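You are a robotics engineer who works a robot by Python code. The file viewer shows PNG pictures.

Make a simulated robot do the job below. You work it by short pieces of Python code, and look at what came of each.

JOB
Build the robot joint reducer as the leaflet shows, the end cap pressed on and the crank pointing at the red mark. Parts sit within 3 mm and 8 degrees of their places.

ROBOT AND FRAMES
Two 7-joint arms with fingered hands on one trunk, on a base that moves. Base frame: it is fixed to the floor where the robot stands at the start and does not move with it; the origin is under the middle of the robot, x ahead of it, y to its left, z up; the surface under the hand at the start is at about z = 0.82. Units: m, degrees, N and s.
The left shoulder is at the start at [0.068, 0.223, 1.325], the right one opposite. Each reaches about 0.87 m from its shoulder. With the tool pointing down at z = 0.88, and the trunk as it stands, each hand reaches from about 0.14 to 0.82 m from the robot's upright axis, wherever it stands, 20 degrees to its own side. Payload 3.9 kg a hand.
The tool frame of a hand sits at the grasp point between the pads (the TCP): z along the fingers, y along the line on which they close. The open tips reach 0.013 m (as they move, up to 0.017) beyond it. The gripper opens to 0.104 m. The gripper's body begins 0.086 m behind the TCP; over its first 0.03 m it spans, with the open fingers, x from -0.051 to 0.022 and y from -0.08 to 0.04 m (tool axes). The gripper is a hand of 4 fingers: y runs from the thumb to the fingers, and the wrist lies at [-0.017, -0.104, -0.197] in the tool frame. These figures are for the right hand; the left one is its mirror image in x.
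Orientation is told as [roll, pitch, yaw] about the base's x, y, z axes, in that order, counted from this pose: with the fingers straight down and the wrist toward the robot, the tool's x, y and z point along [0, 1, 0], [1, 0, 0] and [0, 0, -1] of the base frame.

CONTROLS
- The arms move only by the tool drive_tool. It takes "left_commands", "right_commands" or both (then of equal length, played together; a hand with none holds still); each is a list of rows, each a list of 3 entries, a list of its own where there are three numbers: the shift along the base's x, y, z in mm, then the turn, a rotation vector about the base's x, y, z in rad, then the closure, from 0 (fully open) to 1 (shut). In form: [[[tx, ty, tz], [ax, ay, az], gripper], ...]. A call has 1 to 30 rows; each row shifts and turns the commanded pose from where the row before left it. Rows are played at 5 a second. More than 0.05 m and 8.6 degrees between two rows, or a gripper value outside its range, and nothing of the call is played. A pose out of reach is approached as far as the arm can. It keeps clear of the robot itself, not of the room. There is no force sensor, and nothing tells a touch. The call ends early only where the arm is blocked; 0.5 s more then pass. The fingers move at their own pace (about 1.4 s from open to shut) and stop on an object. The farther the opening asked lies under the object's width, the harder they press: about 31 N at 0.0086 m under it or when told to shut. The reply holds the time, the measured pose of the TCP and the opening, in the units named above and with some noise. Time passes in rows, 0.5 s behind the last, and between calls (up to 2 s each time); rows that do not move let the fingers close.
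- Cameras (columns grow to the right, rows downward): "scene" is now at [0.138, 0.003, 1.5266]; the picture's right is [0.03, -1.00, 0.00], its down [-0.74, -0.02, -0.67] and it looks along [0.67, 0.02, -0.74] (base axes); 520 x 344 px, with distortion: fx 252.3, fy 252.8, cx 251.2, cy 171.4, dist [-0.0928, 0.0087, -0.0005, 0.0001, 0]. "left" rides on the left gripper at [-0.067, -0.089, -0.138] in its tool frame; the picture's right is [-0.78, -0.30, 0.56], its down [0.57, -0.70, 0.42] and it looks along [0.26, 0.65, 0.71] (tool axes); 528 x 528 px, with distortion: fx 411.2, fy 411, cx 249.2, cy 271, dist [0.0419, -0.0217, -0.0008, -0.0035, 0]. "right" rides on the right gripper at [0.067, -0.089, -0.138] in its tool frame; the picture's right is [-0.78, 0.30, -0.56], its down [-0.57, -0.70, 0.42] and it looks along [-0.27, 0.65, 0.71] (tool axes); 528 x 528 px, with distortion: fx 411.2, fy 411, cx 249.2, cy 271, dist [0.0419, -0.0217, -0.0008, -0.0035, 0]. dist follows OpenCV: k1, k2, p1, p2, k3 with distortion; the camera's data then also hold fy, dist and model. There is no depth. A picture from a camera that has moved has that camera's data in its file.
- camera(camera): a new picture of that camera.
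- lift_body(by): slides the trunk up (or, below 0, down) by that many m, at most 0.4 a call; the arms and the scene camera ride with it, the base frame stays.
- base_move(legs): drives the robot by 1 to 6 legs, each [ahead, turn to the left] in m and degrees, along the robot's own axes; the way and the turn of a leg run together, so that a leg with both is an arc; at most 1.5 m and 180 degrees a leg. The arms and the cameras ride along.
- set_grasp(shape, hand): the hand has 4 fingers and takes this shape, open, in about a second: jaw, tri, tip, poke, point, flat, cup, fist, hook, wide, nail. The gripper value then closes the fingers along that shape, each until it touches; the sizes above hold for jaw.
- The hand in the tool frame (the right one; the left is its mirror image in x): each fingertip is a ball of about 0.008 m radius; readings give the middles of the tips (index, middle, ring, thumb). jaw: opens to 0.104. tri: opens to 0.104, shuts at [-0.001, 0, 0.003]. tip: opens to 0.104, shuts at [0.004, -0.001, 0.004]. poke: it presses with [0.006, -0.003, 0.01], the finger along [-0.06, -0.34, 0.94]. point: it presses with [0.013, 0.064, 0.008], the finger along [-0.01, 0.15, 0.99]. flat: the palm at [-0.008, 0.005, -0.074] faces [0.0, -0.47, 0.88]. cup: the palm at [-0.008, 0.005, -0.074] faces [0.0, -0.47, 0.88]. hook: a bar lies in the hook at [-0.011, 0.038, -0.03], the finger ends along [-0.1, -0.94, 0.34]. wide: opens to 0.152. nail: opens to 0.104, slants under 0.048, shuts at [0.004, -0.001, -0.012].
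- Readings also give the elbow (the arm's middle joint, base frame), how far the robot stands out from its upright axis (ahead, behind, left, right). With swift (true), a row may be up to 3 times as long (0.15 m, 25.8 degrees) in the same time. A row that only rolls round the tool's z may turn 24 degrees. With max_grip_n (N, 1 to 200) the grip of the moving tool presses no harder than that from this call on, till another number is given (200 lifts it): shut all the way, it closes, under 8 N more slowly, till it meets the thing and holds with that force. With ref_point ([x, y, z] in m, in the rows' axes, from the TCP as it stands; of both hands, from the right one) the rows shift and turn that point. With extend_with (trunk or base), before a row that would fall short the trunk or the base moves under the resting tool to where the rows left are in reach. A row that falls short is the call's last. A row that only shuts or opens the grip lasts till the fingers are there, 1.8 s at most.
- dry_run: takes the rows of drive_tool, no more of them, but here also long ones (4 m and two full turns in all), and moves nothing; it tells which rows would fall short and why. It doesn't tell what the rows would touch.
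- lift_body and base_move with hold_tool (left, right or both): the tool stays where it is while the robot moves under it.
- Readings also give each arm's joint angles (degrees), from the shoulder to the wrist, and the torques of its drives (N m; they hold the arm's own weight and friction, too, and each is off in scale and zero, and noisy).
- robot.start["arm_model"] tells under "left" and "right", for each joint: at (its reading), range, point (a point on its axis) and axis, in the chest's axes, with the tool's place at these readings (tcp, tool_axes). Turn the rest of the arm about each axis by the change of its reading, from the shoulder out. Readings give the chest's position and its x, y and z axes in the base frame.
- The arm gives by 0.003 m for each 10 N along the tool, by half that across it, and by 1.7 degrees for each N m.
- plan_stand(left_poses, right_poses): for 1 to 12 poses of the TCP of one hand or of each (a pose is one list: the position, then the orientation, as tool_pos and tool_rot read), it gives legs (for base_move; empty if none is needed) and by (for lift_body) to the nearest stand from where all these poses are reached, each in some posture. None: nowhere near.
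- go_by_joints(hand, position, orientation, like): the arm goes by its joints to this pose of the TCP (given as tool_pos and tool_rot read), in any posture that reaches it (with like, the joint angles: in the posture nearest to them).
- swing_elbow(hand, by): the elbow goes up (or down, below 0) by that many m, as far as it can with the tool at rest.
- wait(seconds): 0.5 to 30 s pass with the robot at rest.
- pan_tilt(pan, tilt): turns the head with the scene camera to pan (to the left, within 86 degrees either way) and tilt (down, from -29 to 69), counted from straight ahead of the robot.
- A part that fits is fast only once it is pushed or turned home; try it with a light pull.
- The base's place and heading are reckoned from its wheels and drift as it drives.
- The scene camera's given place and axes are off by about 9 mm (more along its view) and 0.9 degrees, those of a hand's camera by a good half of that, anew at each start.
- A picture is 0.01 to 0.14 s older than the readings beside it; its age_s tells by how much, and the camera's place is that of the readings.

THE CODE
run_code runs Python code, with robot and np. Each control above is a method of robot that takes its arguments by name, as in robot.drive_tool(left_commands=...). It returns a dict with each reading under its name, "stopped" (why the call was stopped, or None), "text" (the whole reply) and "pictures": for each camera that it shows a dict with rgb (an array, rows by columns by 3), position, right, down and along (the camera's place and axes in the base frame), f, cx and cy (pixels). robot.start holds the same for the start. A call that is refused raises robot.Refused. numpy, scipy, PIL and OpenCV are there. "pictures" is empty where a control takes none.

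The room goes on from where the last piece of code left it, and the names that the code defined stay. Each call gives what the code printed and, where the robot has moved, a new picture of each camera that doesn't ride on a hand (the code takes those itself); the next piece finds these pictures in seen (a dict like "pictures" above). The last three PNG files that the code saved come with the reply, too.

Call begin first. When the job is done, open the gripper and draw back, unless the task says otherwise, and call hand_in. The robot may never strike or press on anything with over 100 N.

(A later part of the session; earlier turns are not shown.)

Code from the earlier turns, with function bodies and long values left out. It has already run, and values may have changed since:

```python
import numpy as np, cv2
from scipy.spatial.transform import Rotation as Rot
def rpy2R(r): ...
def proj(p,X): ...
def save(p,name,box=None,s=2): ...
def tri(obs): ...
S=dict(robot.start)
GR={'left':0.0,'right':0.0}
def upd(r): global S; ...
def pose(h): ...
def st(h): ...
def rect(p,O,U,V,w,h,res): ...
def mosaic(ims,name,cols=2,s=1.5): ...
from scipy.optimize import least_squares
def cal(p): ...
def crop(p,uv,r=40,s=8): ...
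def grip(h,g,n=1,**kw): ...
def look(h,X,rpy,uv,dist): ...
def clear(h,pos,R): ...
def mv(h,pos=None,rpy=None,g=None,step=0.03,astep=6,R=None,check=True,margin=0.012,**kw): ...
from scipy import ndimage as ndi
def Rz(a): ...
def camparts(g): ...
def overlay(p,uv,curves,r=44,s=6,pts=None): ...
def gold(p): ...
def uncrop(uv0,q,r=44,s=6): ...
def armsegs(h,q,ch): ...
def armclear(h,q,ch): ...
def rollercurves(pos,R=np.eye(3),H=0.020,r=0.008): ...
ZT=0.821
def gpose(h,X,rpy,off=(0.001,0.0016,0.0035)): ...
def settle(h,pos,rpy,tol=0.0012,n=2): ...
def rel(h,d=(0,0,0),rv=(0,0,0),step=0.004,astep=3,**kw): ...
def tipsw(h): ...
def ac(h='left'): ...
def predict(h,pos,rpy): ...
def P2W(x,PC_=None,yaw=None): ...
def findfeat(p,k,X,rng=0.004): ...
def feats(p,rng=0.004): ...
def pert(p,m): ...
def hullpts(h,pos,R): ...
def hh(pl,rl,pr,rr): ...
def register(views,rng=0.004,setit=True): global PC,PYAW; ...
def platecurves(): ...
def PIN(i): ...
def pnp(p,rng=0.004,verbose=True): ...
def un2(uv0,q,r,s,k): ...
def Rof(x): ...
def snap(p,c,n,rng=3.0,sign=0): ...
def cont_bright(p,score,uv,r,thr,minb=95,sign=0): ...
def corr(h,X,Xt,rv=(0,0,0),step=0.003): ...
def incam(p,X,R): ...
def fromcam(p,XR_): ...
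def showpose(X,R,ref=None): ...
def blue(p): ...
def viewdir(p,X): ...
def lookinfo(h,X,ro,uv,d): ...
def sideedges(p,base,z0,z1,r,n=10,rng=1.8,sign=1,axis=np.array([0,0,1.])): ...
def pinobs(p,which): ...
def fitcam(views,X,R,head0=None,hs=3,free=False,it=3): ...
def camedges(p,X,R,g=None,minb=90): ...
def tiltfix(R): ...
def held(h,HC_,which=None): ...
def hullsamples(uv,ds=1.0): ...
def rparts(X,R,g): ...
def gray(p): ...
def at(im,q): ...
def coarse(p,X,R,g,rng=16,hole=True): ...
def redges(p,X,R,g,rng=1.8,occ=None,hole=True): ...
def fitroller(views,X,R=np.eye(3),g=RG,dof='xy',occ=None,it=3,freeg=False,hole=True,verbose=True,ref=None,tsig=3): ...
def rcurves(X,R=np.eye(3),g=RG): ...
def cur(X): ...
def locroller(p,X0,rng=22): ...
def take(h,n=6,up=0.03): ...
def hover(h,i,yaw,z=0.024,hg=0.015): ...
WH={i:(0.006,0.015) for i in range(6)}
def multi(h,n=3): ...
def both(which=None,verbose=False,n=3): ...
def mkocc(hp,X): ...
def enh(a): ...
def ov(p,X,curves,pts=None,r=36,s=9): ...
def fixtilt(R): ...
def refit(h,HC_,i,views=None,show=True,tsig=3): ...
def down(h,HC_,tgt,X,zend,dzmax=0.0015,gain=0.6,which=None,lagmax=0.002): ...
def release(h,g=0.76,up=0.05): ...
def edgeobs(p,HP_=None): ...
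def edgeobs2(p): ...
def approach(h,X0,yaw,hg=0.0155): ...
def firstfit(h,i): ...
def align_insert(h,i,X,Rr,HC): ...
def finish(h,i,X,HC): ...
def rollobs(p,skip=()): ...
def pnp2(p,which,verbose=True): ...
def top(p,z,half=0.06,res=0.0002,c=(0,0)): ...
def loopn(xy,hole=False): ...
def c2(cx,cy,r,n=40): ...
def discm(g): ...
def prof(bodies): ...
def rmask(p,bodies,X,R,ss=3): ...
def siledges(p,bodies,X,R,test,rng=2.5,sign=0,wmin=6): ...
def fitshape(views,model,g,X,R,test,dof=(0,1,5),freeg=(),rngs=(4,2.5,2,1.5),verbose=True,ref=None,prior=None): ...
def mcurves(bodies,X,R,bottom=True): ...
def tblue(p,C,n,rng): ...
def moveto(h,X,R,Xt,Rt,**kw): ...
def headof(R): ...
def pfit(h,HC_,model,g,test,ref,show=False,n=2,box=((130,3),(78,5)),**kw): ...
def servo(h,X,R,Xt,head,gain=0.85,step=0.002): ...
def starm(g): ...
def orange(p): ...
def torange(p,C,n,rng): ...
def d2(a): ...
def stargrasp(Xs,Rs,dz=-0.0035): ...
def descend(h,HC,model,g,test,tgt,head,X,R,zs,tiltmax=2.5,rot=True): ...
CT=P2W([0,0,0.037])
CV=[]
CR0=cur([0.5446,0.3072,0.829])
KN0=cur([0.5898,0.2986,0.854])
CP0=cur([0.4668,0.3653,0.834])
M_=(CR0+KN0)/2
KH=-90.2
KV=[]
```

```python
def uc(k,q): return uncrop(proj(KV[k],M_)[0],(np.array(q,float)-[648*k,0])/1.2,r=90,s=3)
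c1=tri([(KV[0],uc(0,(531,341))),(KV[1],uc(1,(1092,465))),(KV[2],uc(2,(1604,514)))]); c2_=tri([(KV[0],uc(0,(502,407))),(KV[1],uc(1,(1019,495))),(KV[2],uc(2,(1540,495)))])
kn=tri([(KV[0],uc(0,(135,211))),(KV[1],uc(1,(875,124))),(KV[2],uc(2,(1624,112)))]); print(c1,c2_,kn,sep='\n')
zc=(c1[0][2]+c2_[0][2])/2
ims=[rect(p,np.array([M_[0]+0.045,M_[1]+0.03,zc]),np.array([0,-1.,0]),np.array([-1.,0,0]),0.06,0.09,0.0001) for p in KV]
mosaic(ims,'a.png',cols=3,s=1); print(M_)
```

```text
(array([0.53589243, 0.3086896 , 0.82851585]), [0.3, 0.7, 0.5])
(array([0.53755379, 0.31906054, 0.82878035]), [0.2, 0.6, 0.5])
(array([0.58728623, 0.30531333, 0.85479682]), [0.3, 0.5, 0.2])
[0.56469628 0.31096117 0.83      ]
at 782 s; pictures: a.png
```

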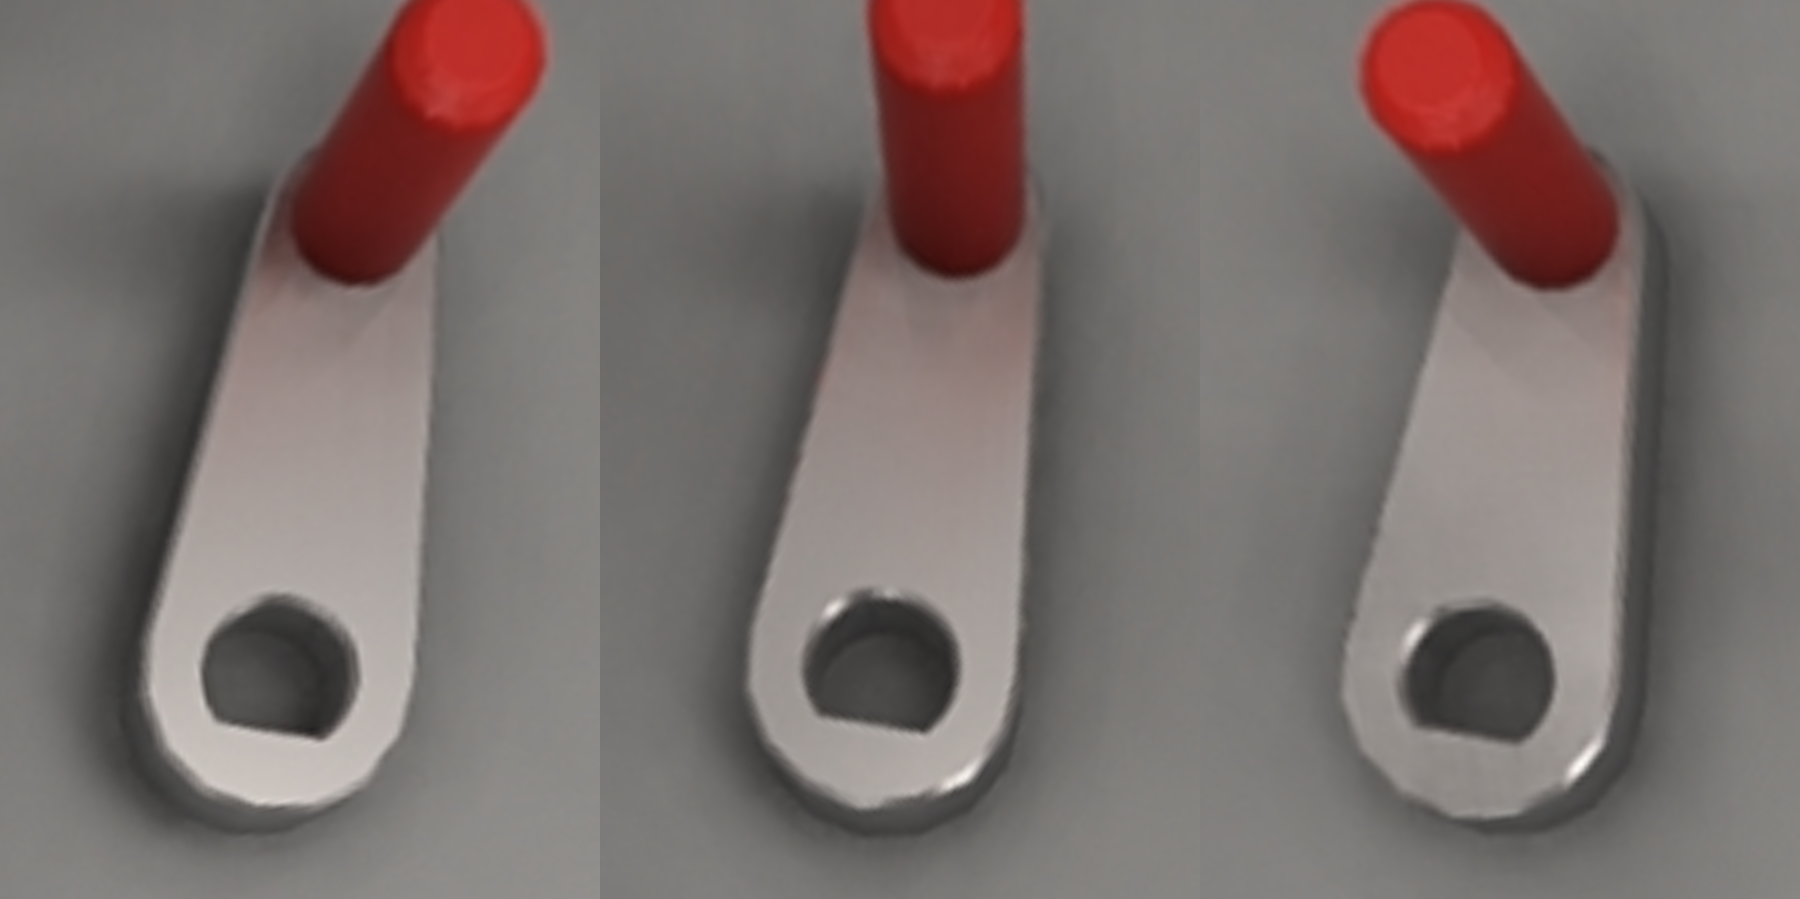

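```python
def seg(a,b,n): return np.linspace(a,b,n,endpoint=False)
def crankm(g):
    R1,R2,L,H,rh,fl,rk,Hk=g; al=np.arccos((R1-R2)/L)
    t=np.linspace(al,2*np.pi-al,44); A=np.c_[R1*np.cos(t),R1*np.sin(t)]; t=np.linspace(-al,al,20); B=np.c_[L+R2*np.cos(t),R2*np.sin(t)]
    out=np.r_[A[:-1],seg(A[-1],B[0],36),B[:-1],seg(B[-1],A[0],36)]
    b=np.arccos(-fl/rh); t=np.linspace(-b,b,36); Hh=np.c_[rh*np.cos(t),rh*np.sin(t)]; hole=np.r_[Hh[:-1],seg(Hh[-1],Hh[0],12)]
    return [([loopn(out),loopn(hole,True)],-H,0,0.0006),([loopn(c2(L,0,rk,48))],0,Hk,0.0015)]
def redn(p):
    a=ndi.gaussian_filter(p['rgb'].astype(float),(0.5,0.5,0)); return (a[...,0]-a[...,1])/(a[...,0]+a[...,1]+20)*100
def knobpts(p,g,X,R):
    # silhouette points of the knob in the crank frame, with outward image normals
    L,rk,Hk=g[2],g[6],g[7]; c=R.T@(p['position']-X)-[L,0,0]; a0=np.arctan2(c[1],c[0]); da=np.arccos(rk/np.linalg.norm(c[:2]))
    P=[];T=[]
    for s in(1,-1):
        for z in np.linspace(0.001,Hk-0.003,20): P.append([L+rk*np.cos(a0+s*da),rk*np.sin(a0+s*da),z]); T.append([0,0,s])
    for a in np.linspace(-da+0.25,da-0.25,14): P.append([L+rk*np.cos(a0+a),rk*np.sin(a0+a),0]); T.append([-np.sin(a0+a),np.cos(a0+a),0])
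    for a in np.linspace(da+0.3,2*np.pi-da-0.3,14): P.append([L+(rk-0.0002)*np.cos(a0+a),(rk-0.0002)*np.sin(a0+a),Hk-0.0014]); T.append([-np.sin(a0+a),np.cos(a0+a),0])
    return np.array(P),np.array(T,float)
def toppts(g):
    loops=crankm(g)[0][0]; P=np.concatenate([np.c_[xy-n*0.0002,np.full(len(xy),-0.0002)] for xy,n in loops]); N=np.concatenate([np.c_[n,np.zeros(len(n))] for xy,n in loops]); return P,N
def imn(p,P,T,X,R):
    C=proj(p,P@R.T+X); t=proj(p,(P+T*1e-4)@R.T+X)-C; t/=np.linalg.norm(t,axis=1,keepdims=True); return C,np.c_[t[:,1],-t[:,0]]
def crankedges(p,g,X,R,rng):
    P,T=knobpts(p,g,X,R); C,n=imn(p,P,T,X,R); ax=proj(p,np.c_[np.full(len(P),g[2]),np.zeros(len(P)),P[:,2]]@R.T+X); n*=np.sign(((C-ax)*n).sum(1))[:,None]
    r=redn(p); G=gray(p); d=rng+1; k=(at(r,C-d*n)>38)&(at(r,C+d*n)<22)&(at(G,C+d*n)>62)&(C.min(1)>6)&(C.max(1)<522)
    i1=np.where(k)[0]; c1,w=snap(p,C[k],n[k],rng) if k.any() else (C[k],np.zeros(0)); n1=n[k][w>5]; i1=i1[w>5]; c1=c1[w>5]
    P,N=toppts(g); C,n=imn(p,P,np.cross([0,0,1.],N),X,R); n*=np.sign(((proj(p,(P+N*1e-4)@R.T+X)-C)*n).sum(1))[:,None]
    km=rmask(p,crankm(g)[1:],X,R); a=p['rgb'].astype(float); sat=ndi.gaussian_filter((a.max(2)-a.min(2))/(a.max(2)+10),0.6)
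    k=~km(C)&~km(C+3*n)&~km(C-3*n)&(at(G,C-d*n)>85)&(at(sat,C-d*n)<0.33)&(C.min(1)>6)&(C.max(1)<522)
    i2=np.where(k)[0]; c2,w=snap(p,C[k],n[k],rng) if k.any() else (C[k],np.zeros(0)); n2=n[k][w>8]; i2=i2[w>8]; c2=c2[w>8]
    return i1,c1,n1,i2,c2,n2
def fitcrank(views,g,X,R,dof=range(6),freeg=(),rngs=(3,2,1.5),ref=None,prior=None,verbose=True):
    g=np.array(g,float); x=np.r_[X,0,0,0,g]; idx=list(dof)+[6+k for k in freeg]; x0=x.copy()
    def un(x): return x[:3],Rot.from_rotvec(x[3:6]*30).as_matrix()@R,x[6:]
    for rng in rngs:
        X_,R_2,g_=un(x); E=[crankedges(p,g_,X_,R_2,rng) for p in views]; P0=toppts(g_)[0]; K0=[knobpts(p,g_,X_,R_2)[0] for p in views]
        def f(y):
            z=x.copy(); z[idx]=y; X_,R_2,g_=un(z); P=toppts(g_)[0] if freeg else P0; r=[]
            for p,K,(i1,c1,n1,i2,c2,n2) in zip(views,K0,E):
                if freeg: K=knobpts(p,g_,X_,R_2)[0]
                if len(i1): r.append(((proj(p,K[i1]@R_2.T+X_)-c1)*n1).sum(1))
                if len(i2): r.append(((proj(p,P[i2]@R_2.T+X_)-c2)*n2).sum(1))
            return np.concatenate(r+[(y-x0[idx])/(0.01 if prior is None else np.array(prior))*0.3])
        s=least_squares(f,x[idx],loss='cauchy' if rng<3 else 'soft_l1',f_scale=0.4,x_scale=0.001); x[idx]=s.x
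    X_,R_2,g_=un(x)
    if verbose: showpose(X_,R_2,np.zeros(3) if ref is None else ref); print('  n',[(len(e[0]),len(e[3])) for e in E],'med',np.median(np.abs(s.fun)).round(2),(g_*1000).round(2) if freeg else '')
    return X_,R_2,[np.r_[e[1],e[4]] for e in E],g_
def showcrank(V,X,R,E,rs=None,name='a.png',bottom=False):
    mosaic([overlay(p,np.clip(proj(p,X+R@[0.018,0,0.004])[0],r,527-r),mcurves(crankm(KG),X,R,bottom),r=r,s=s,pts=e) for p,e,(r,s) in zip(V,E,rs or [(80,4)]*len(V))],name,cols=3 if len(V)>2 else 2,s=1)
KG=[0.0138,0.009,0.045,0.008,0.0076,0.0055,0.0065,0.026]
Xk,Rk,E,KG=fitcrank(KV,KG,np.array([0.5427,0.3129,0.8287]),Rz(-9.6),dof=(0,1,2,5),freeg=(0,1,2,4,5,6,7),rngs=(3,2,1.5,1.5),ref=np.array([0,0,ZT]))
showcrank(KV,Xk,Rk,E,bottom=True)
KT=P2W([0,0,0.036]); 
for yaw in (-85,-75):
    pl=gpose('left',KT+Rz(KH)@[0.045,0,0.012],[0,0,yaw]); print('place',pl.round(3),clear('left',pl,rpy2R([0,0,yaw])))
    for ro,uv,d in (([0,-12,42],(130,190),0.34),([0,-15,10],(130,190),0.34),([0,-15,10],(110,150),0.34),([0,-20,25],(130,150),0.34),([0,-20,42],(130,150),0.36),([0,-20,-10],(130,150),0.32)):
        to=look('right',KT,ro,uv,d); print(ro,uv,to.round(3),hh(pl,[0,0,yaw],to,ro),hh(pl+[0,0,0.04],[0,0,yaw],to,ro))
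```

```text
pos [542.43 313.     7.82] tilt about x,y [-0.  0.] head -9.3
  n [(63, 149), (43, 142), (66, 139)] med 0.3 [13.61  9.07 45.58  8.    7.6   5.84  6.77 27.  ]
place [ 0.404 -0.027  0.888] (0.42388455920814183, 0.10541104061088719)
[0, -12, 42] (130, 190) [ 0.341 -0.162  0.961] 0.025 0.013
[0, -15, 10] (130, 190) [ 0.252 -0.101  0.952] 0.053 0.05
[0, -15, 10] (110, 150) [ 0.252 -0.13   0.937] 0.065 0.061
[0, -20, 25] (130, 150) [ 0.281 -0.159  0.914] 0.063 0.059
[0, -20, 42] (130, 150) [ 0.326 -0.202  0.922] 0.06 0.053
[0, -20, -10] (130, 150) [ 0.221 -0.056  0.906] 0.064 0.079
place [ 0.404 -0.027  0.888] (0.41832641871847864, 0.09565142995318289)
[0, -12, 42] (130, 190) [ 0.341 -0.162  0.961] 0.026 0.02
[0, -15, 10] (130, 190) [ 0.252 -0.101  0.952] 0.046 0.045
[0, -15, 10] (110, 150) [ 0.252 -0.13   0.937] 0.066 0.066
[0, -20, 25] (130, 150) [ 0.281 -0.159  0.914] 0.065 0.064
[0, -20, 42] (130, 150) [ 0.326 -0.202  0.922] 0.065 0.06
[0, -20, -10] (130, 150) [ 0.221 -0.056  0.906] 0.061 0.074
at 782 s; pictures: a.png
```

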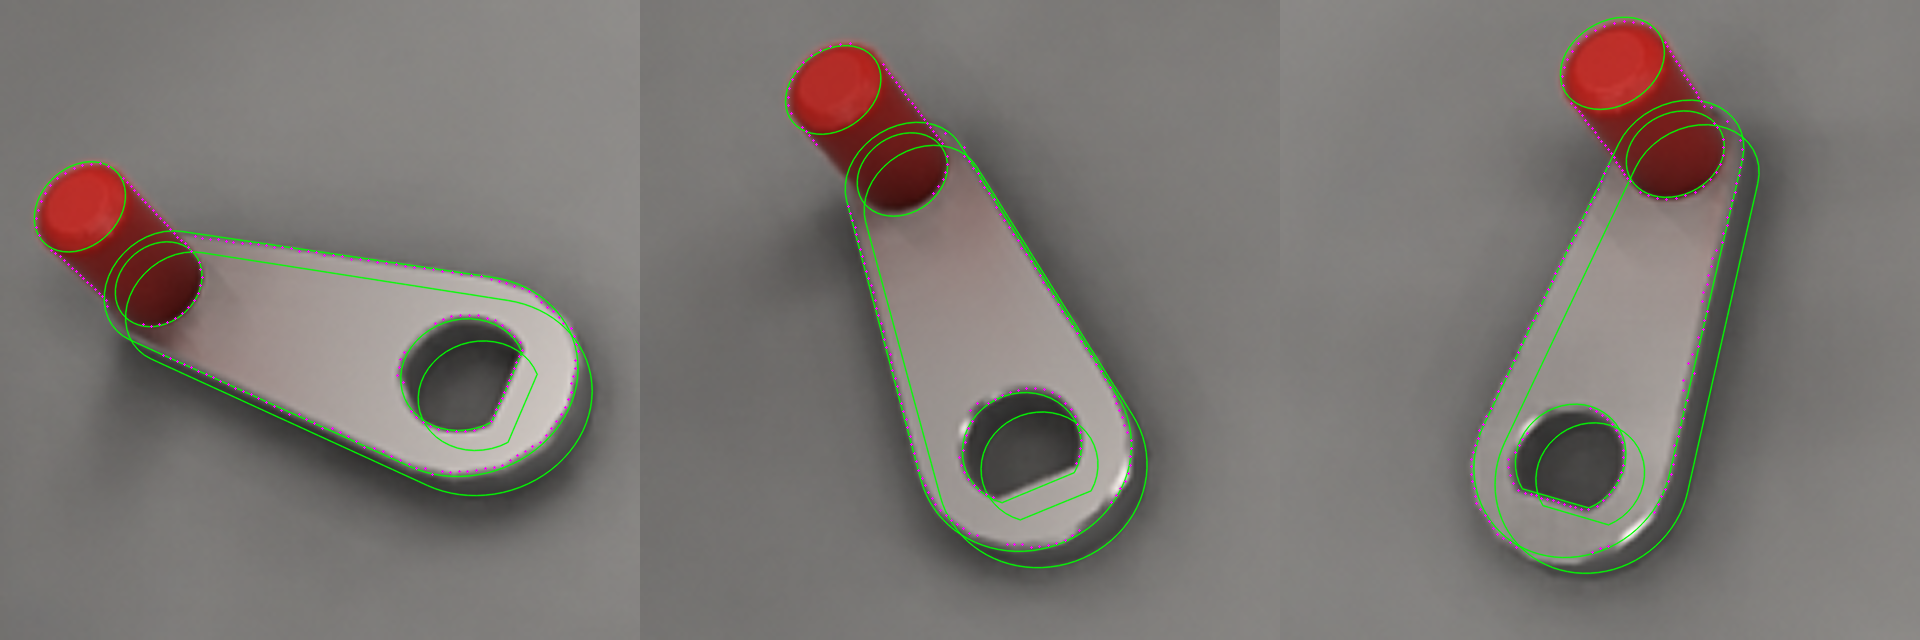

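```python
mv('left',[0.55,0.33,0.93],[0,0,-4.3])
upd(robot.set_grasp(shape='tri',hand='left')); GR['left']=0
grip('left',0.68,2,max_grip_n=7); print(S['left_gripper_width'],S['left_fingertips'])
kg=[0,0,headof(Rk)+5]
gp=gpose('left',Xk+Rk@[KG[2],0,0.013],kg); print(gp)
mv('left',gp+[0,0,0.03],kg,step=0.015); settle('left',gp+[0,0,0.03],kg); st('left')
p=cal(multi('left',3))
X1,R1,E,_=fitcrank([p],KG,Xk,Rk,dof=(0,1,5),rngs=(5,4,3,2,1.5),ref=Xk)
mosaic([overlay(p,np.clip(proj(p,X1+R1@[0.025,0,0])[0],130,397),mcurves(crankm(KG),X1,R1,False),r=130,s=3,pts=E[0]),cv2.resize(p['rgb'],(780,780))],'a.png',s=1)
```

```text
0.0306 [[-0.0087, 0.0241, 0.0032], [0.0111, 0.0246, 0.0042], [0.03, -0.0069, -0.0544], [0.0006, -0.0238, 0.0034]]
[0.58574433 0.30477424 0.84531944]
left [0.5845 0.3055 0.876 ] [-0.3, 0.0, -4.2] w 0.0324 q [6.0, 26.3, -14.9, 95.6, 18.4, -57.8, 14.8] t 790.3
pos [-0.97 -0.05  0.  ] tilt about x,y [-0.  0.] head -9.4
  n [(55, 84)] med 0.34
at 790 s; pictures: scene, a.png
```

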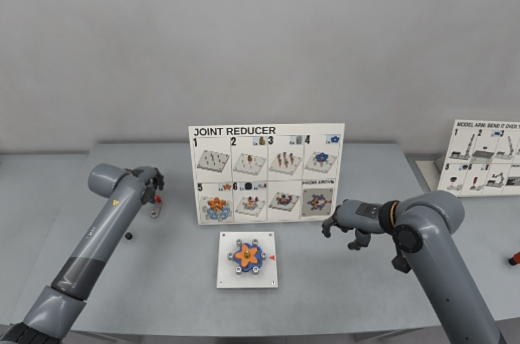

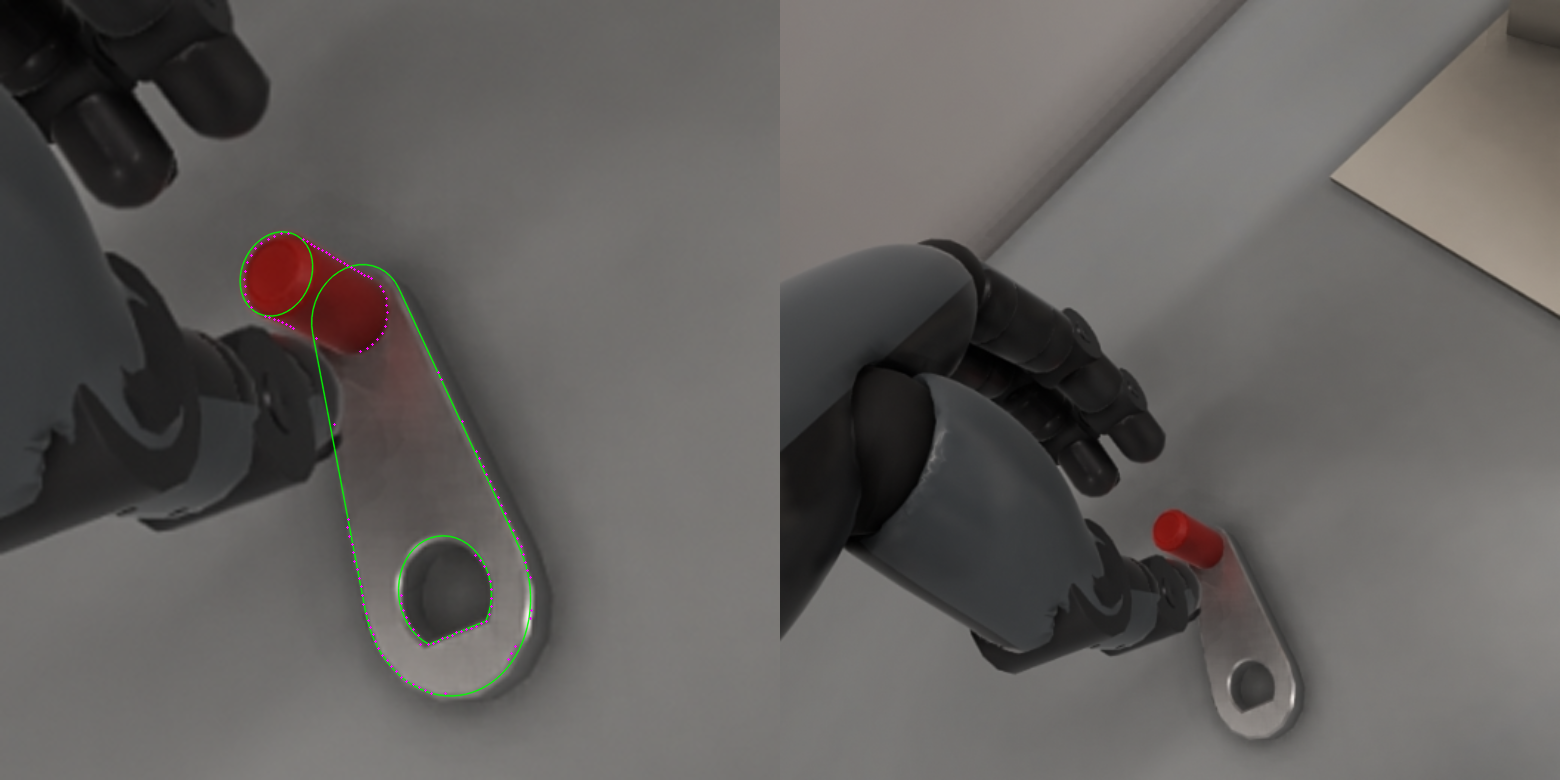

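```python
def sh1(p,X,R,E): return overlay(p,np.clip(proj(p,X+R@[0.025,0,0])[0],130,397),mcurves(crankm(KG),X,R,False),r=130,s=3,pts=E[0])
gp=gpose('left',X1+R1@[KG[2],0,0.013],kg)
mv('left',gp,kg,step=0.006); settle('left',gp,kg); st('left')
p=cal(multi('left',2)); X2,R2,E,_=fitcrank([p],KG,X1,R1,dof=(0,1,5),rngs=(5,4,3,2,1.5),ref=Xk)
p0,Rh=pose('left'); kk=Rh.T@(X2+R2@[KG[2],0,0.013]-p0); print('knob in tool',kk.round(4))
if np.abs(kk[:2]-[0.001,0.0016]).max()<0.002:
    grip('left',1.0,max_grip_n=7); grip('left',1.0,3); print(S['left_gripper_width'],S['left_fingertips'])
    a=cal(multi('left',2)); X3,R3,E3,_=fitcrank([a],KG,X2,R2,dof=(0,1,5),rngs=(6,4,3,2,1.5),ref=Xk); HK=incam(a,X3,R3)
    rel('left',(0,0,0.015),step=0.004); upd(robot.wait(seconds=0.5)); print(S['left_gripper_width'],S['left_fingertips'])
    b=cal(multi('left',2)); X4,R4=fromcam(b,HK); X4,R4,E4,_=fitcrank([b],KG,X4,R4,rngs=(6,4,3,2,1.5),ref=Xk)
    mosaic([sh1(a,X3,R3,E3),sh1(b,X4,R4,E4)],'a.png',s=1)
```

```text
left [0.5839 0.3026 0.8466] [0.2, -0.1, -3.9] w 0.0324 q [5.9, 24.6, -16.3, 90.9, 16.0, -53.5, 15.1] t 794.0
pos [-0.54 -0.31  0.  ] tilt about x,y [-0.  0.] head -10.5
  n [(12, 93)] med 0.39 
knob in tool [0.002  0.0027 0.0048]
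0.0055 [[-0.0078, 0.0096, 0.0043], [0.0122, 0.0127, 0.0046], [0.0309, -0.0054, -0.063], [0.0001, -0.0097, 0.0039]]
pos [-1.09 -3.36  0.  ] tilt about x,y [-0.  0.] head -6.2
  n [(0, 116)] med 0.39 
0.0044 [[-0.0084, 0.0087, 0.0045], [0.0122, 0.0127, 0.0046], [0.0302, -0.0049, -0.0645], [0.0001, -0.0097, 0.0039]]
pos [-1.73 -1.83 16.76] tilt about x,y [-4.2 -6.7] head -17.6
  n [(0, 100)] med 0.35
at 798 s; pictures: scene, a.png
```

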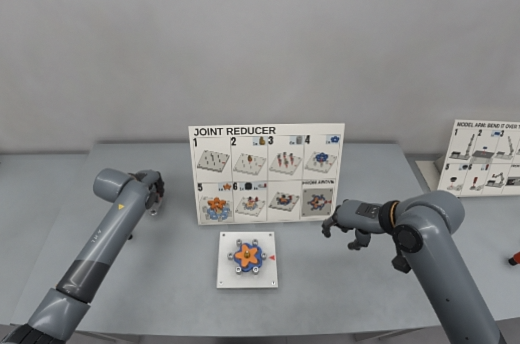

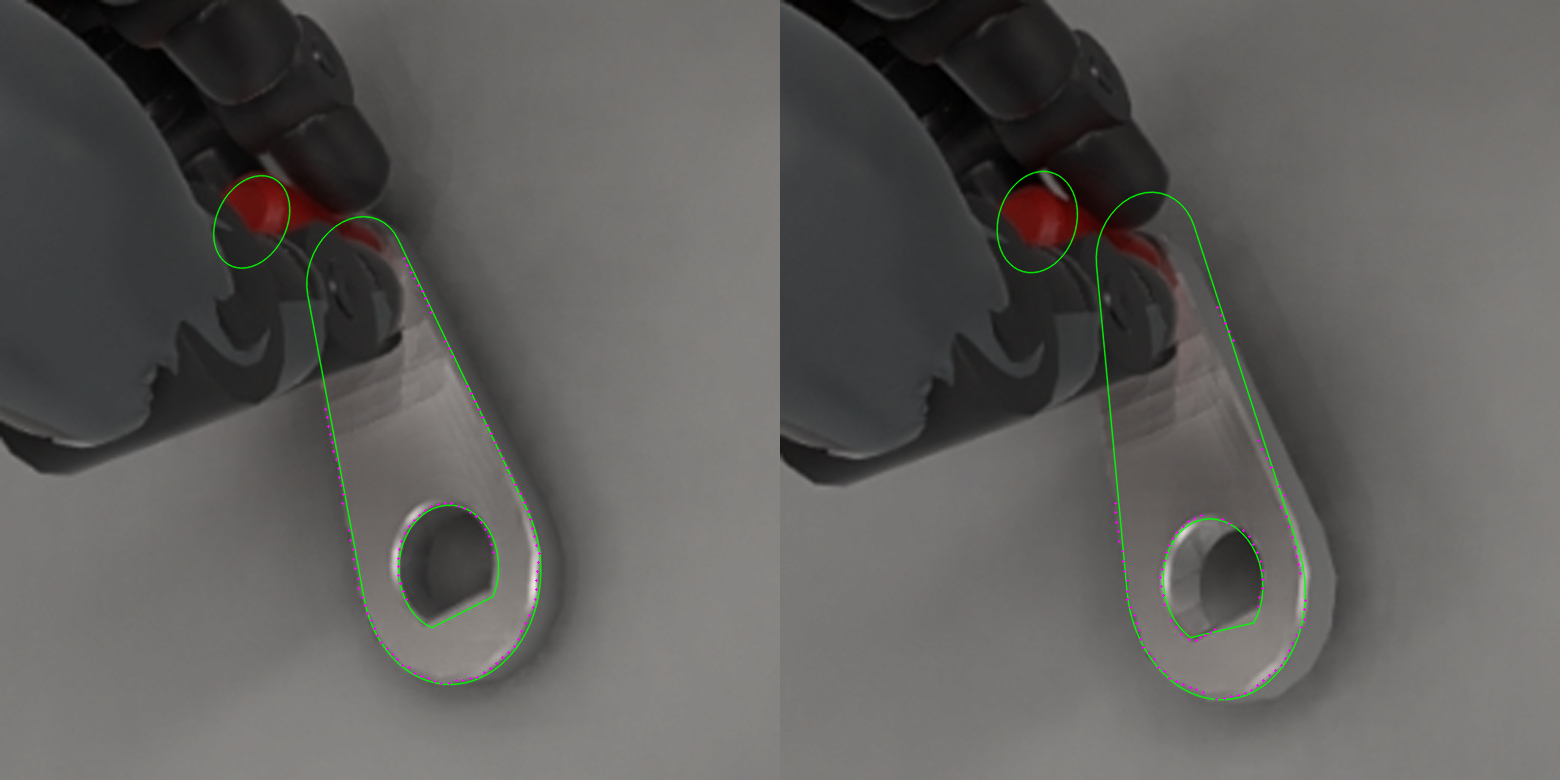

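```python
upd(robot.wait(seconds=1.5)); c=cal(multi('left',3)); print(S['left_gripper_width'],S['left_fingertips'])
def enh(p,box,s=3,gam=0.7):
    x=p['rgb'][box[1]:box[3],box[0]:box[2]].astype(float); x=(np.clip(x/np.percentile(x,99.7),0,1)**gam*255).astype('u1'); return cv2.resize(x,None,fx=s,fy=s,interpolation=cv2.INTER_CUBIC)
mosaic([enh(q,(170,270,380,528)) for q in (a,b,c)],'a.png',cols=3,s=1)
```

```text
0.0044 [[-0.0084, 0.0087, 0.0045], [0.0122, 0.0127, 0.0046], [0.0302, -0.0049, -0.0645], [0.0001, -0.0097, 0.0039]]
at 800 s; pictures: scene, a.png
```

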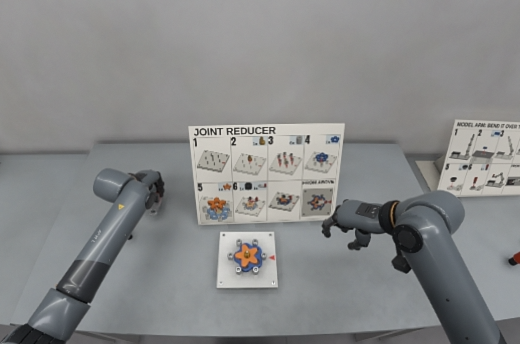

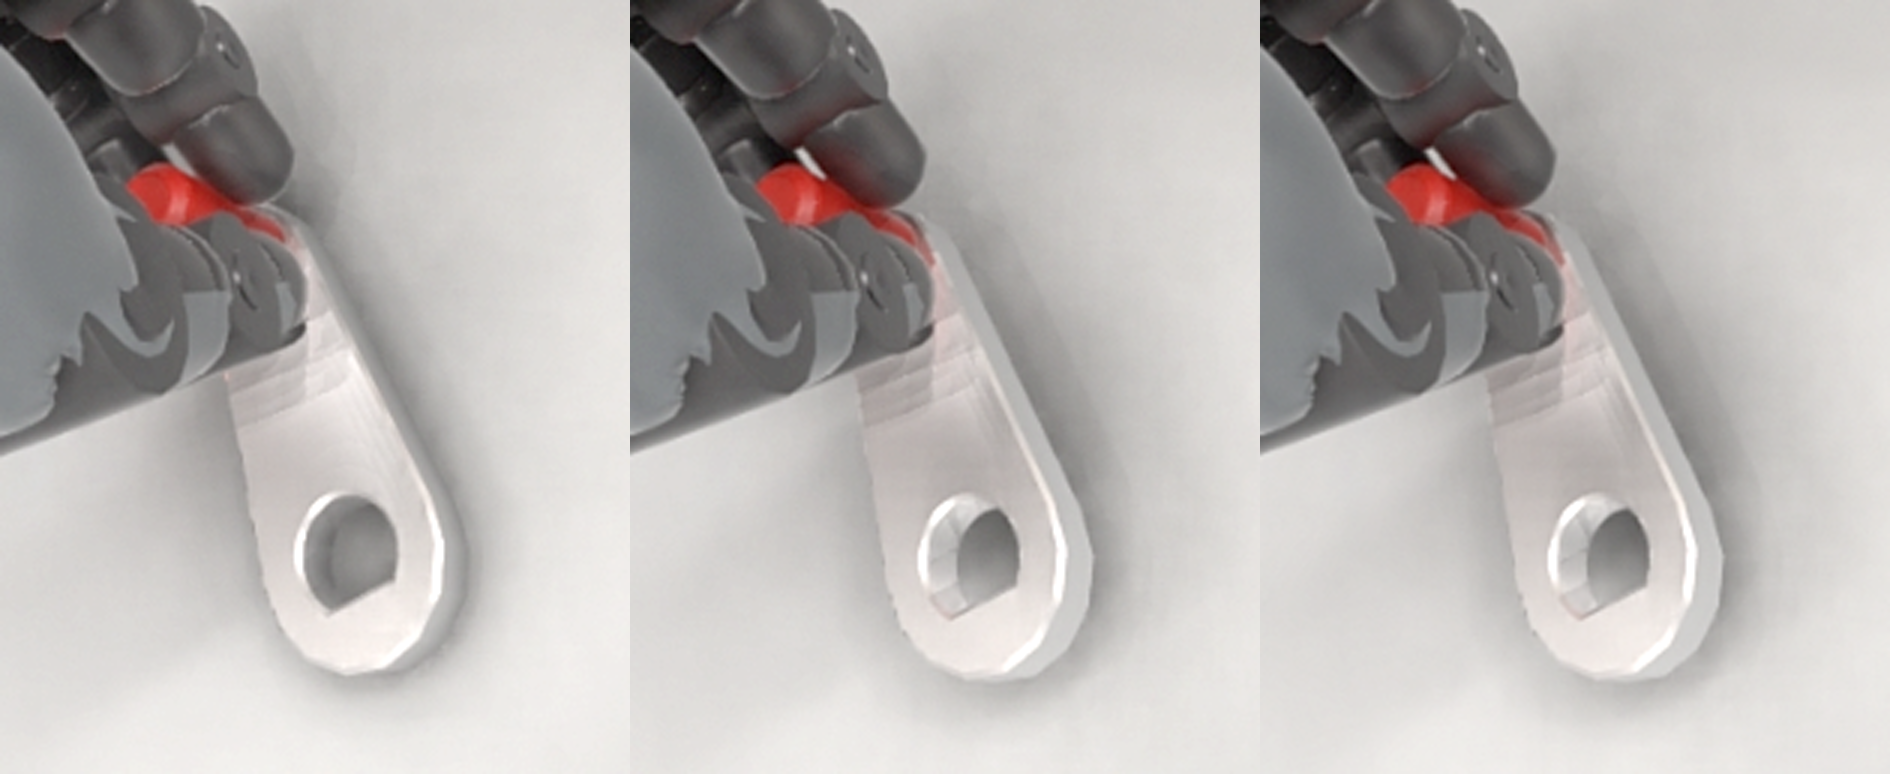

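```python
ro=[0,-20,42]; to=look('right',KT+[0,-0.005,0.008],ro,(130,150),0.33); print(to)
mv('right',to+[0,0,0.04],ro); mv('right',to,ro); st('right')
rel('left',(0,0,0.08),step=0.012)
mv('left',[0.46,0.22,0.95],[0,0,-40],step=0.015,astep=3); st('left')
pl=gpose('left',KT+Rz(KH)@[0.0456,0,0.013+0.04],[0,0,-86]); print(pl,hh(pl,[0,0,-86],to,ro))
mv('left',[0.41,0.08,0.95],[0,0,-80],step=0.015,astep=3)
mv('left',pl,[0,0,-86],step=0.015,astep=3); st('left')
V=both(n=3,verbose=True); X,R=fromcam(V[0],HK); showpose(X,R,KT)
mosaic(V,'b.png',s=1.5)
showcrank(V,X,R,[None,None],rs=[(130,3),(65,6)])
```

```text
[ 0.34331728 -0.18575636  0.91786579]
right [ 0.3449 -0.1851  0.9165] [0.2, -19.8, 41.8] w 0.0412 q [-38.8, 68.9, -25.2, 127.9, -17.7, -0.2, 49.6] t 805.7
left [0.4608 0.2192 0.9505] [0.2, 0.0, -40.1] w 0.003 q [-7.5, 38.3, -15.8, 128.3, 40.6, -68.2, -8.6] t 810.8
[ 0.4042687  -0.02781555  0.92935992] 0.028
left [ 0.4034 -0.029   0.9316] [-0.3, 0.1, -86.1] w 0.003 q [16.6, 24.6, -48.1, 117.2, 46.0, -73.3, -25.7] t 816.4
left ['SFR', 'SNR', 'T'] [] [] [0, 0, 2, 2, 3, 3] []
right ['SFR', 'SNR', 'T'] [] [] [0, 0, 1] []
pos [-0.69 -0.77 42.19] tilt about x,y [0.1 0.6] head -88.3
at 817 s; pictures: scene, b.png, a.png
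```

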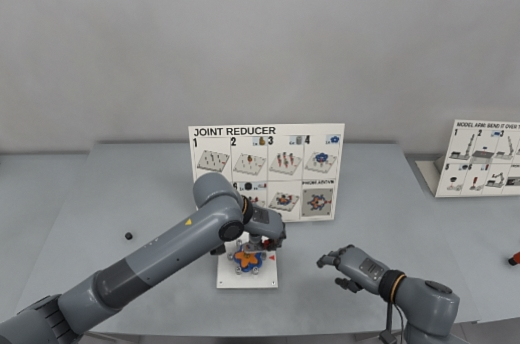

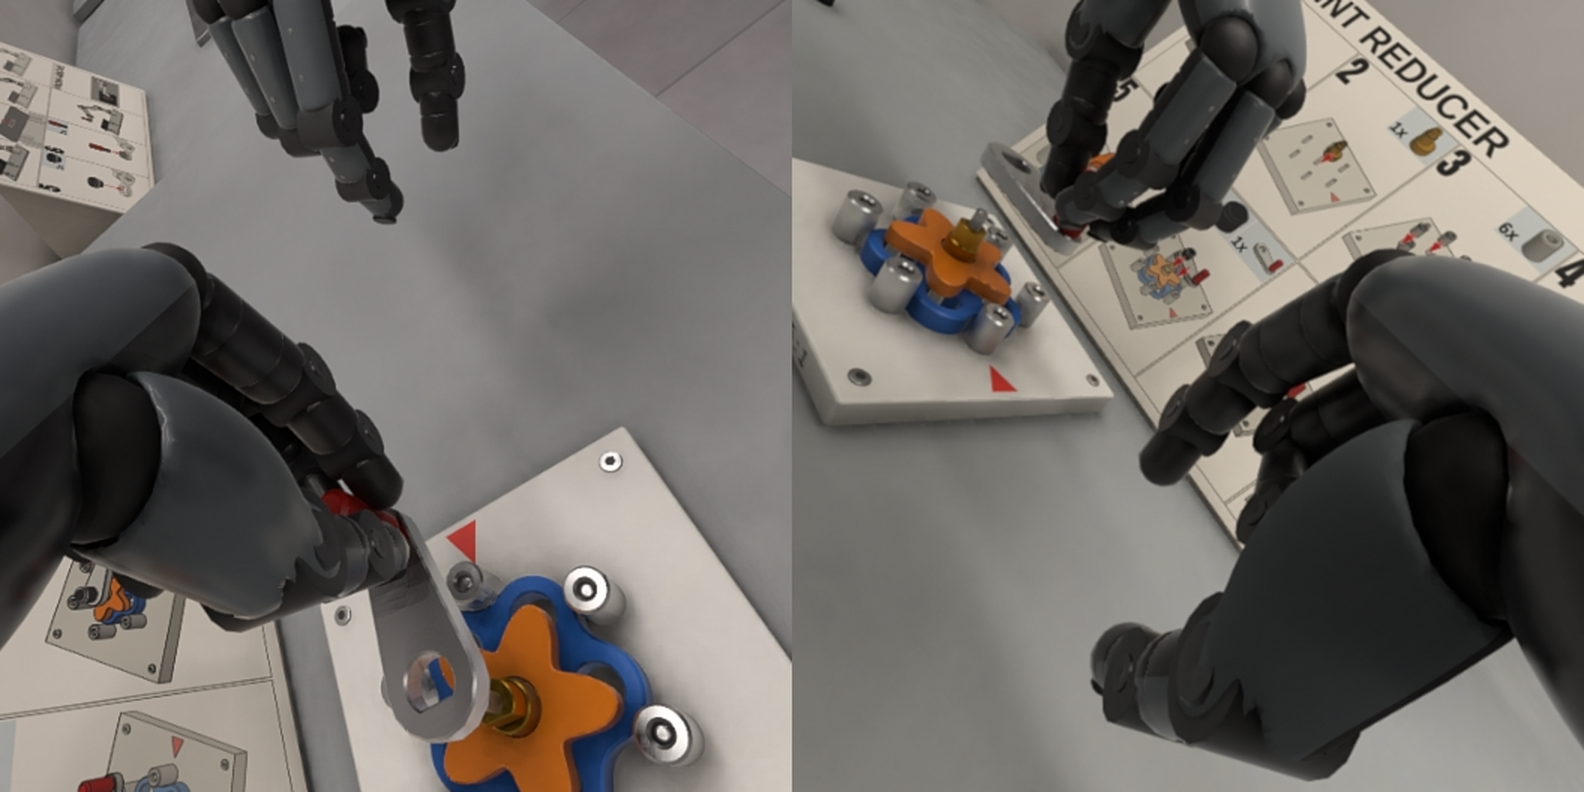

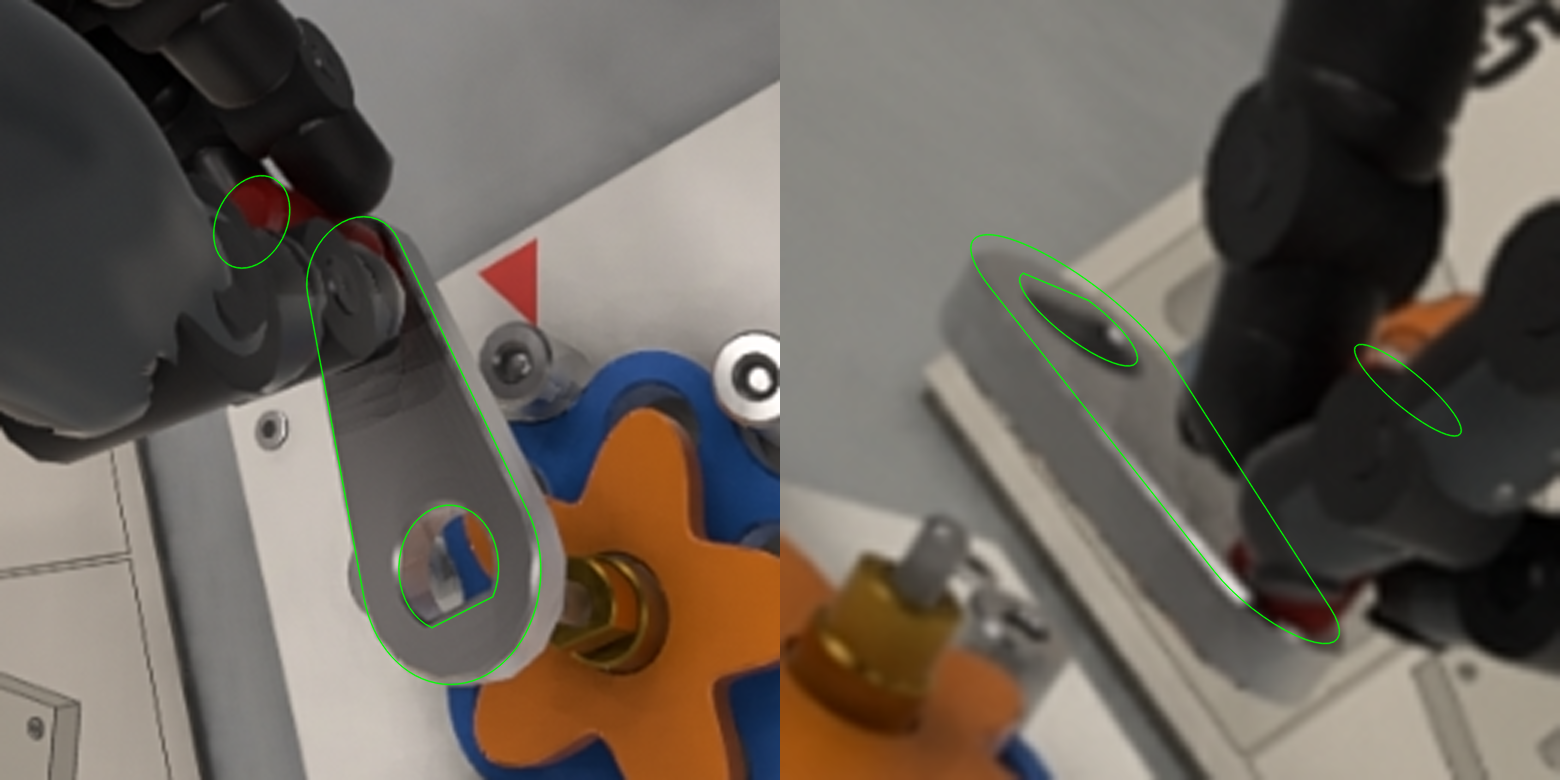

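```python
def tmetal(p,C,n,rng):
    G=gray(p); d=rng+1; a=p['rgb'].astype(float); sat=ndi.gaussian_filter((a.max(2)-a.min(2))/(a.max(2)+10),0.6)
    return (at(G,C-d*n)>62)&(at(sat,C-d*n)<0.35)&((at(G,C+d*n)>70)|(at(sat,C+d*n)>0.45))
def plate_only(g): return crankm(g)[:1]
def fitk(V,X,R,rngs=(3,2,1.5,1.2),ref=None,dof=range(6)):
    x=np.r_[X,0,0,0]; x0=x.copy(); idx=list(dof); B=plate_only(KG); P0=prof(B)[0]; PT,NT=toppts(KG); nh=len(B[0][0][1][0]); PH=PT[-nh:]; NH=NT[-nh:]
    un=lambda x:(x[:3],Rot.from_rotvec(x[3:6]*30).as_matrix()@R)
    for rng in rngs:
        X_,R_2=un(x); E=[]
        for p in V:
            i,j,c,n=siledges(p,B,X_,R_2,tmetal,rng); P=P0[i,j]
            k=~((P[:,0]>0.030)&(j>2)); P,c,n=P[k],c[k],n[k]
            C,nn=imn(p,PH,np.cross([0,0,1.],NH),X_,R_2); cc,w=snap(p,C,nn,min(rng,2)); k=w>8
            E.append((np.r_[P,PH[k]],np.r_[c,cc[k]],np.r_[n,nn[k]]))
        def f(y):
            z=x.copy(); z[idx]=y; X_,R_2=un(z)
            return np.concatenate([((proj(p,P@R_2.T+X_)-c)*n).sum(1) for p,(P,c,n) in zip(V,E)]+[(y-x0[idx])/0.01*0.3])
        s=least_squares(f,x[idx],loss='cauchy' if rng<3 else 'soft_l1',f_scale=0.4,x_scale=0.001); x[idx]=s.x
    X_,R_2=un(x); showpose(X_,R_2,KT if ref is None else ref); print('  n',[len(e[0]) for e in E],'med',np.median(np.abs(s.fun)).round(2))
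    return X_,R_2,[e[1] for e in E]
def showk(V,X,R,E):
    cs=[np.c_[xy-n*0.0002,np.full(len(xy),z)]@R.T+X for xy,n in crankm(KG)[0][0] for z in(-0.0002,-KG[3]+0.0002)]
    mosaic([overlay(p,np.clip(proj(p,X+R@[0.016,0,-0.004])[0],r,527-r),cs,r=r,s=s,pts=e) for p,e,(r,s) in zip(V,E,[(90,5),(50,9)])],'a.png',s=1)
rel('left',(0.0005,0.0005,-0.018),step=0.005)
V=both(n=4); X,R=fromcam(V[0],HK); showpose(X,R,KT)
X,R,E=fitk(V,X+[0,0,-0.001],R); showk(V,X,R,E)
```

```text
pos [-0.73  0.04 22.8 ] tilt about x,y [0.1 0.6] head -88.3
pos [-0.45 -0.31 21.38] tilt about x,y [-0.8 -1.1] head -88.3
  n [105, 113] med 0.25
at 819 s; pictures: scene, a.png
```

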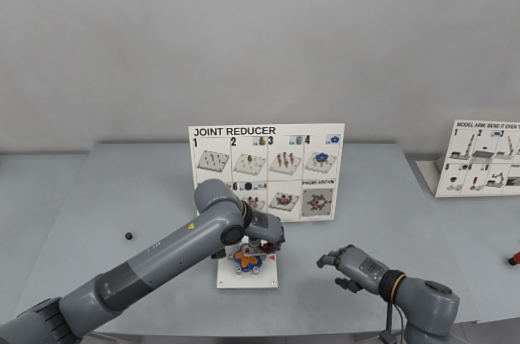

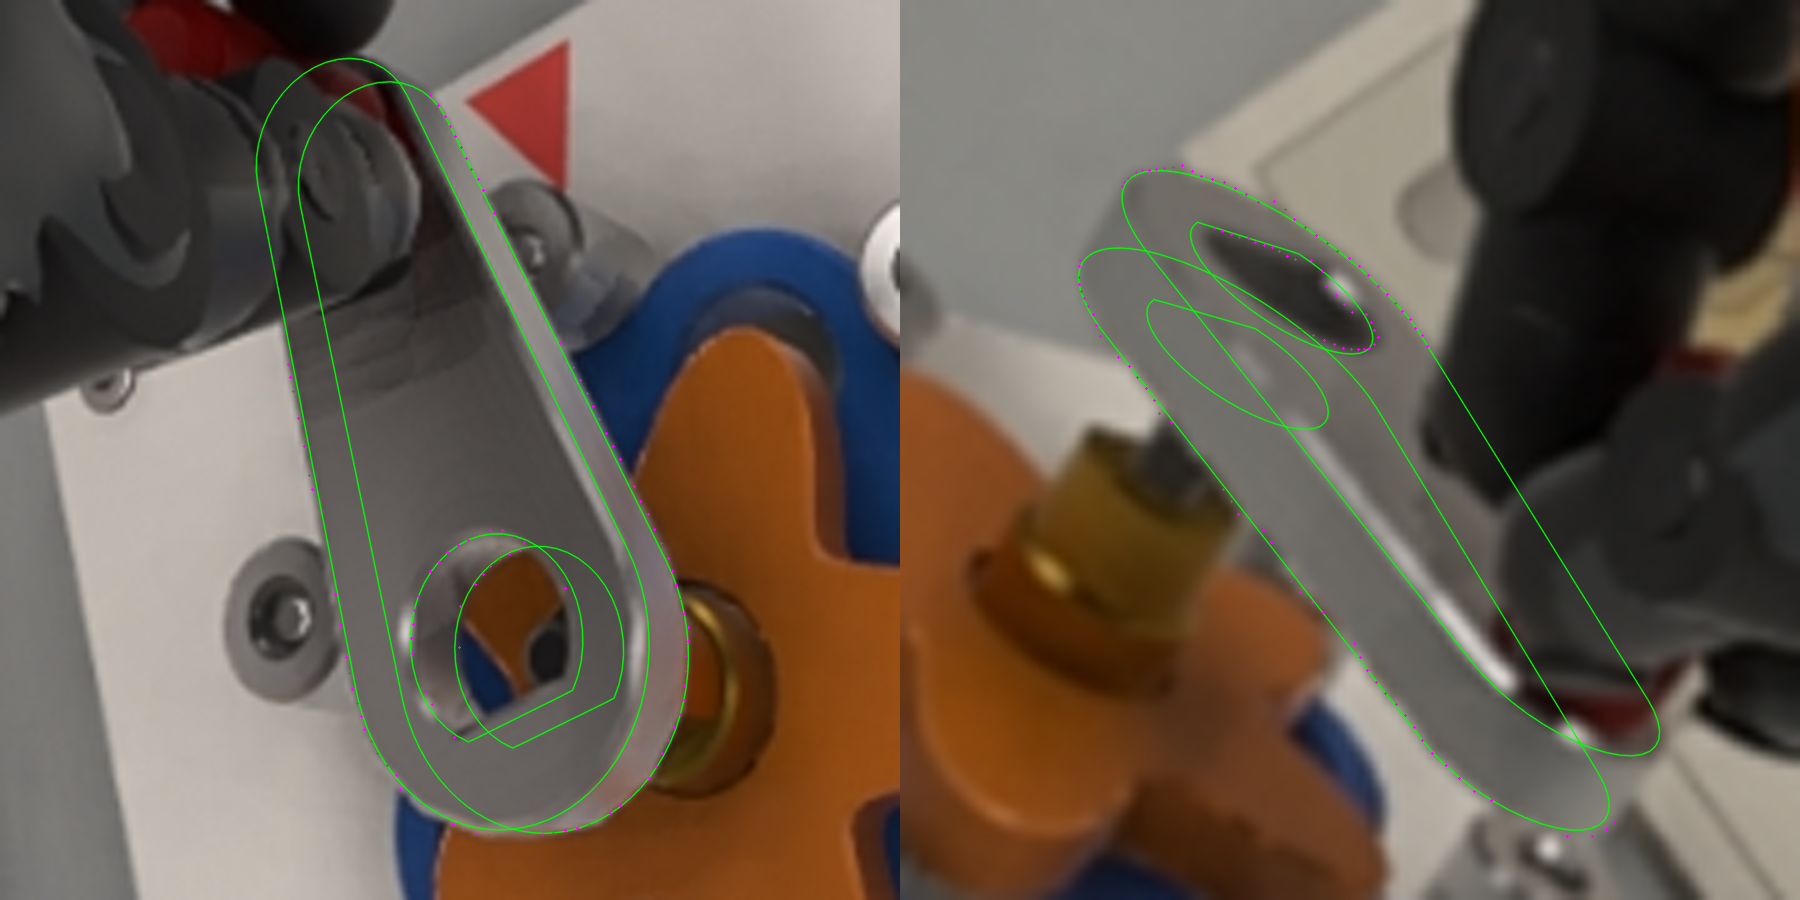

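```python
res={}
for H in (0.008,0.0085,0.009,0.0095):
    KG[3]=H; print(H); res[H]=fitk(V,X+[0,0,(H-0.008)/2],R)
KG[3]=0.009; X9,R9,E9=res[0.009]; showk(V,X9,R9,E9)
save(enh(V[0],(215,370,355,528),s=6,gam=0.9),'b.png',s=1)
```

```text
0.008
pos [-0.4  -0.28 21.37] tilt about x,y [-0.8 -1.1] head -88.3
  n [106, 113] med 0.24
0.0085
pos [-0.2  -0.3  21.54] tilt about x,y [-1.1  0.5] head -88.3
  n [107, 126] med 0.29
0.009
pos [ 0.19 -0.36 21.69] tilt about x,y [-1.3  2.5] head -88.5
  n [118, 119] med 0.26
0.0095
pos [ 0.25 -0.48 21.82] tilt about x,y [-1.6  2.8] head -88.6
  n [131, 117] med 0.23
at 819 s; pictures: a.png, b.png
```

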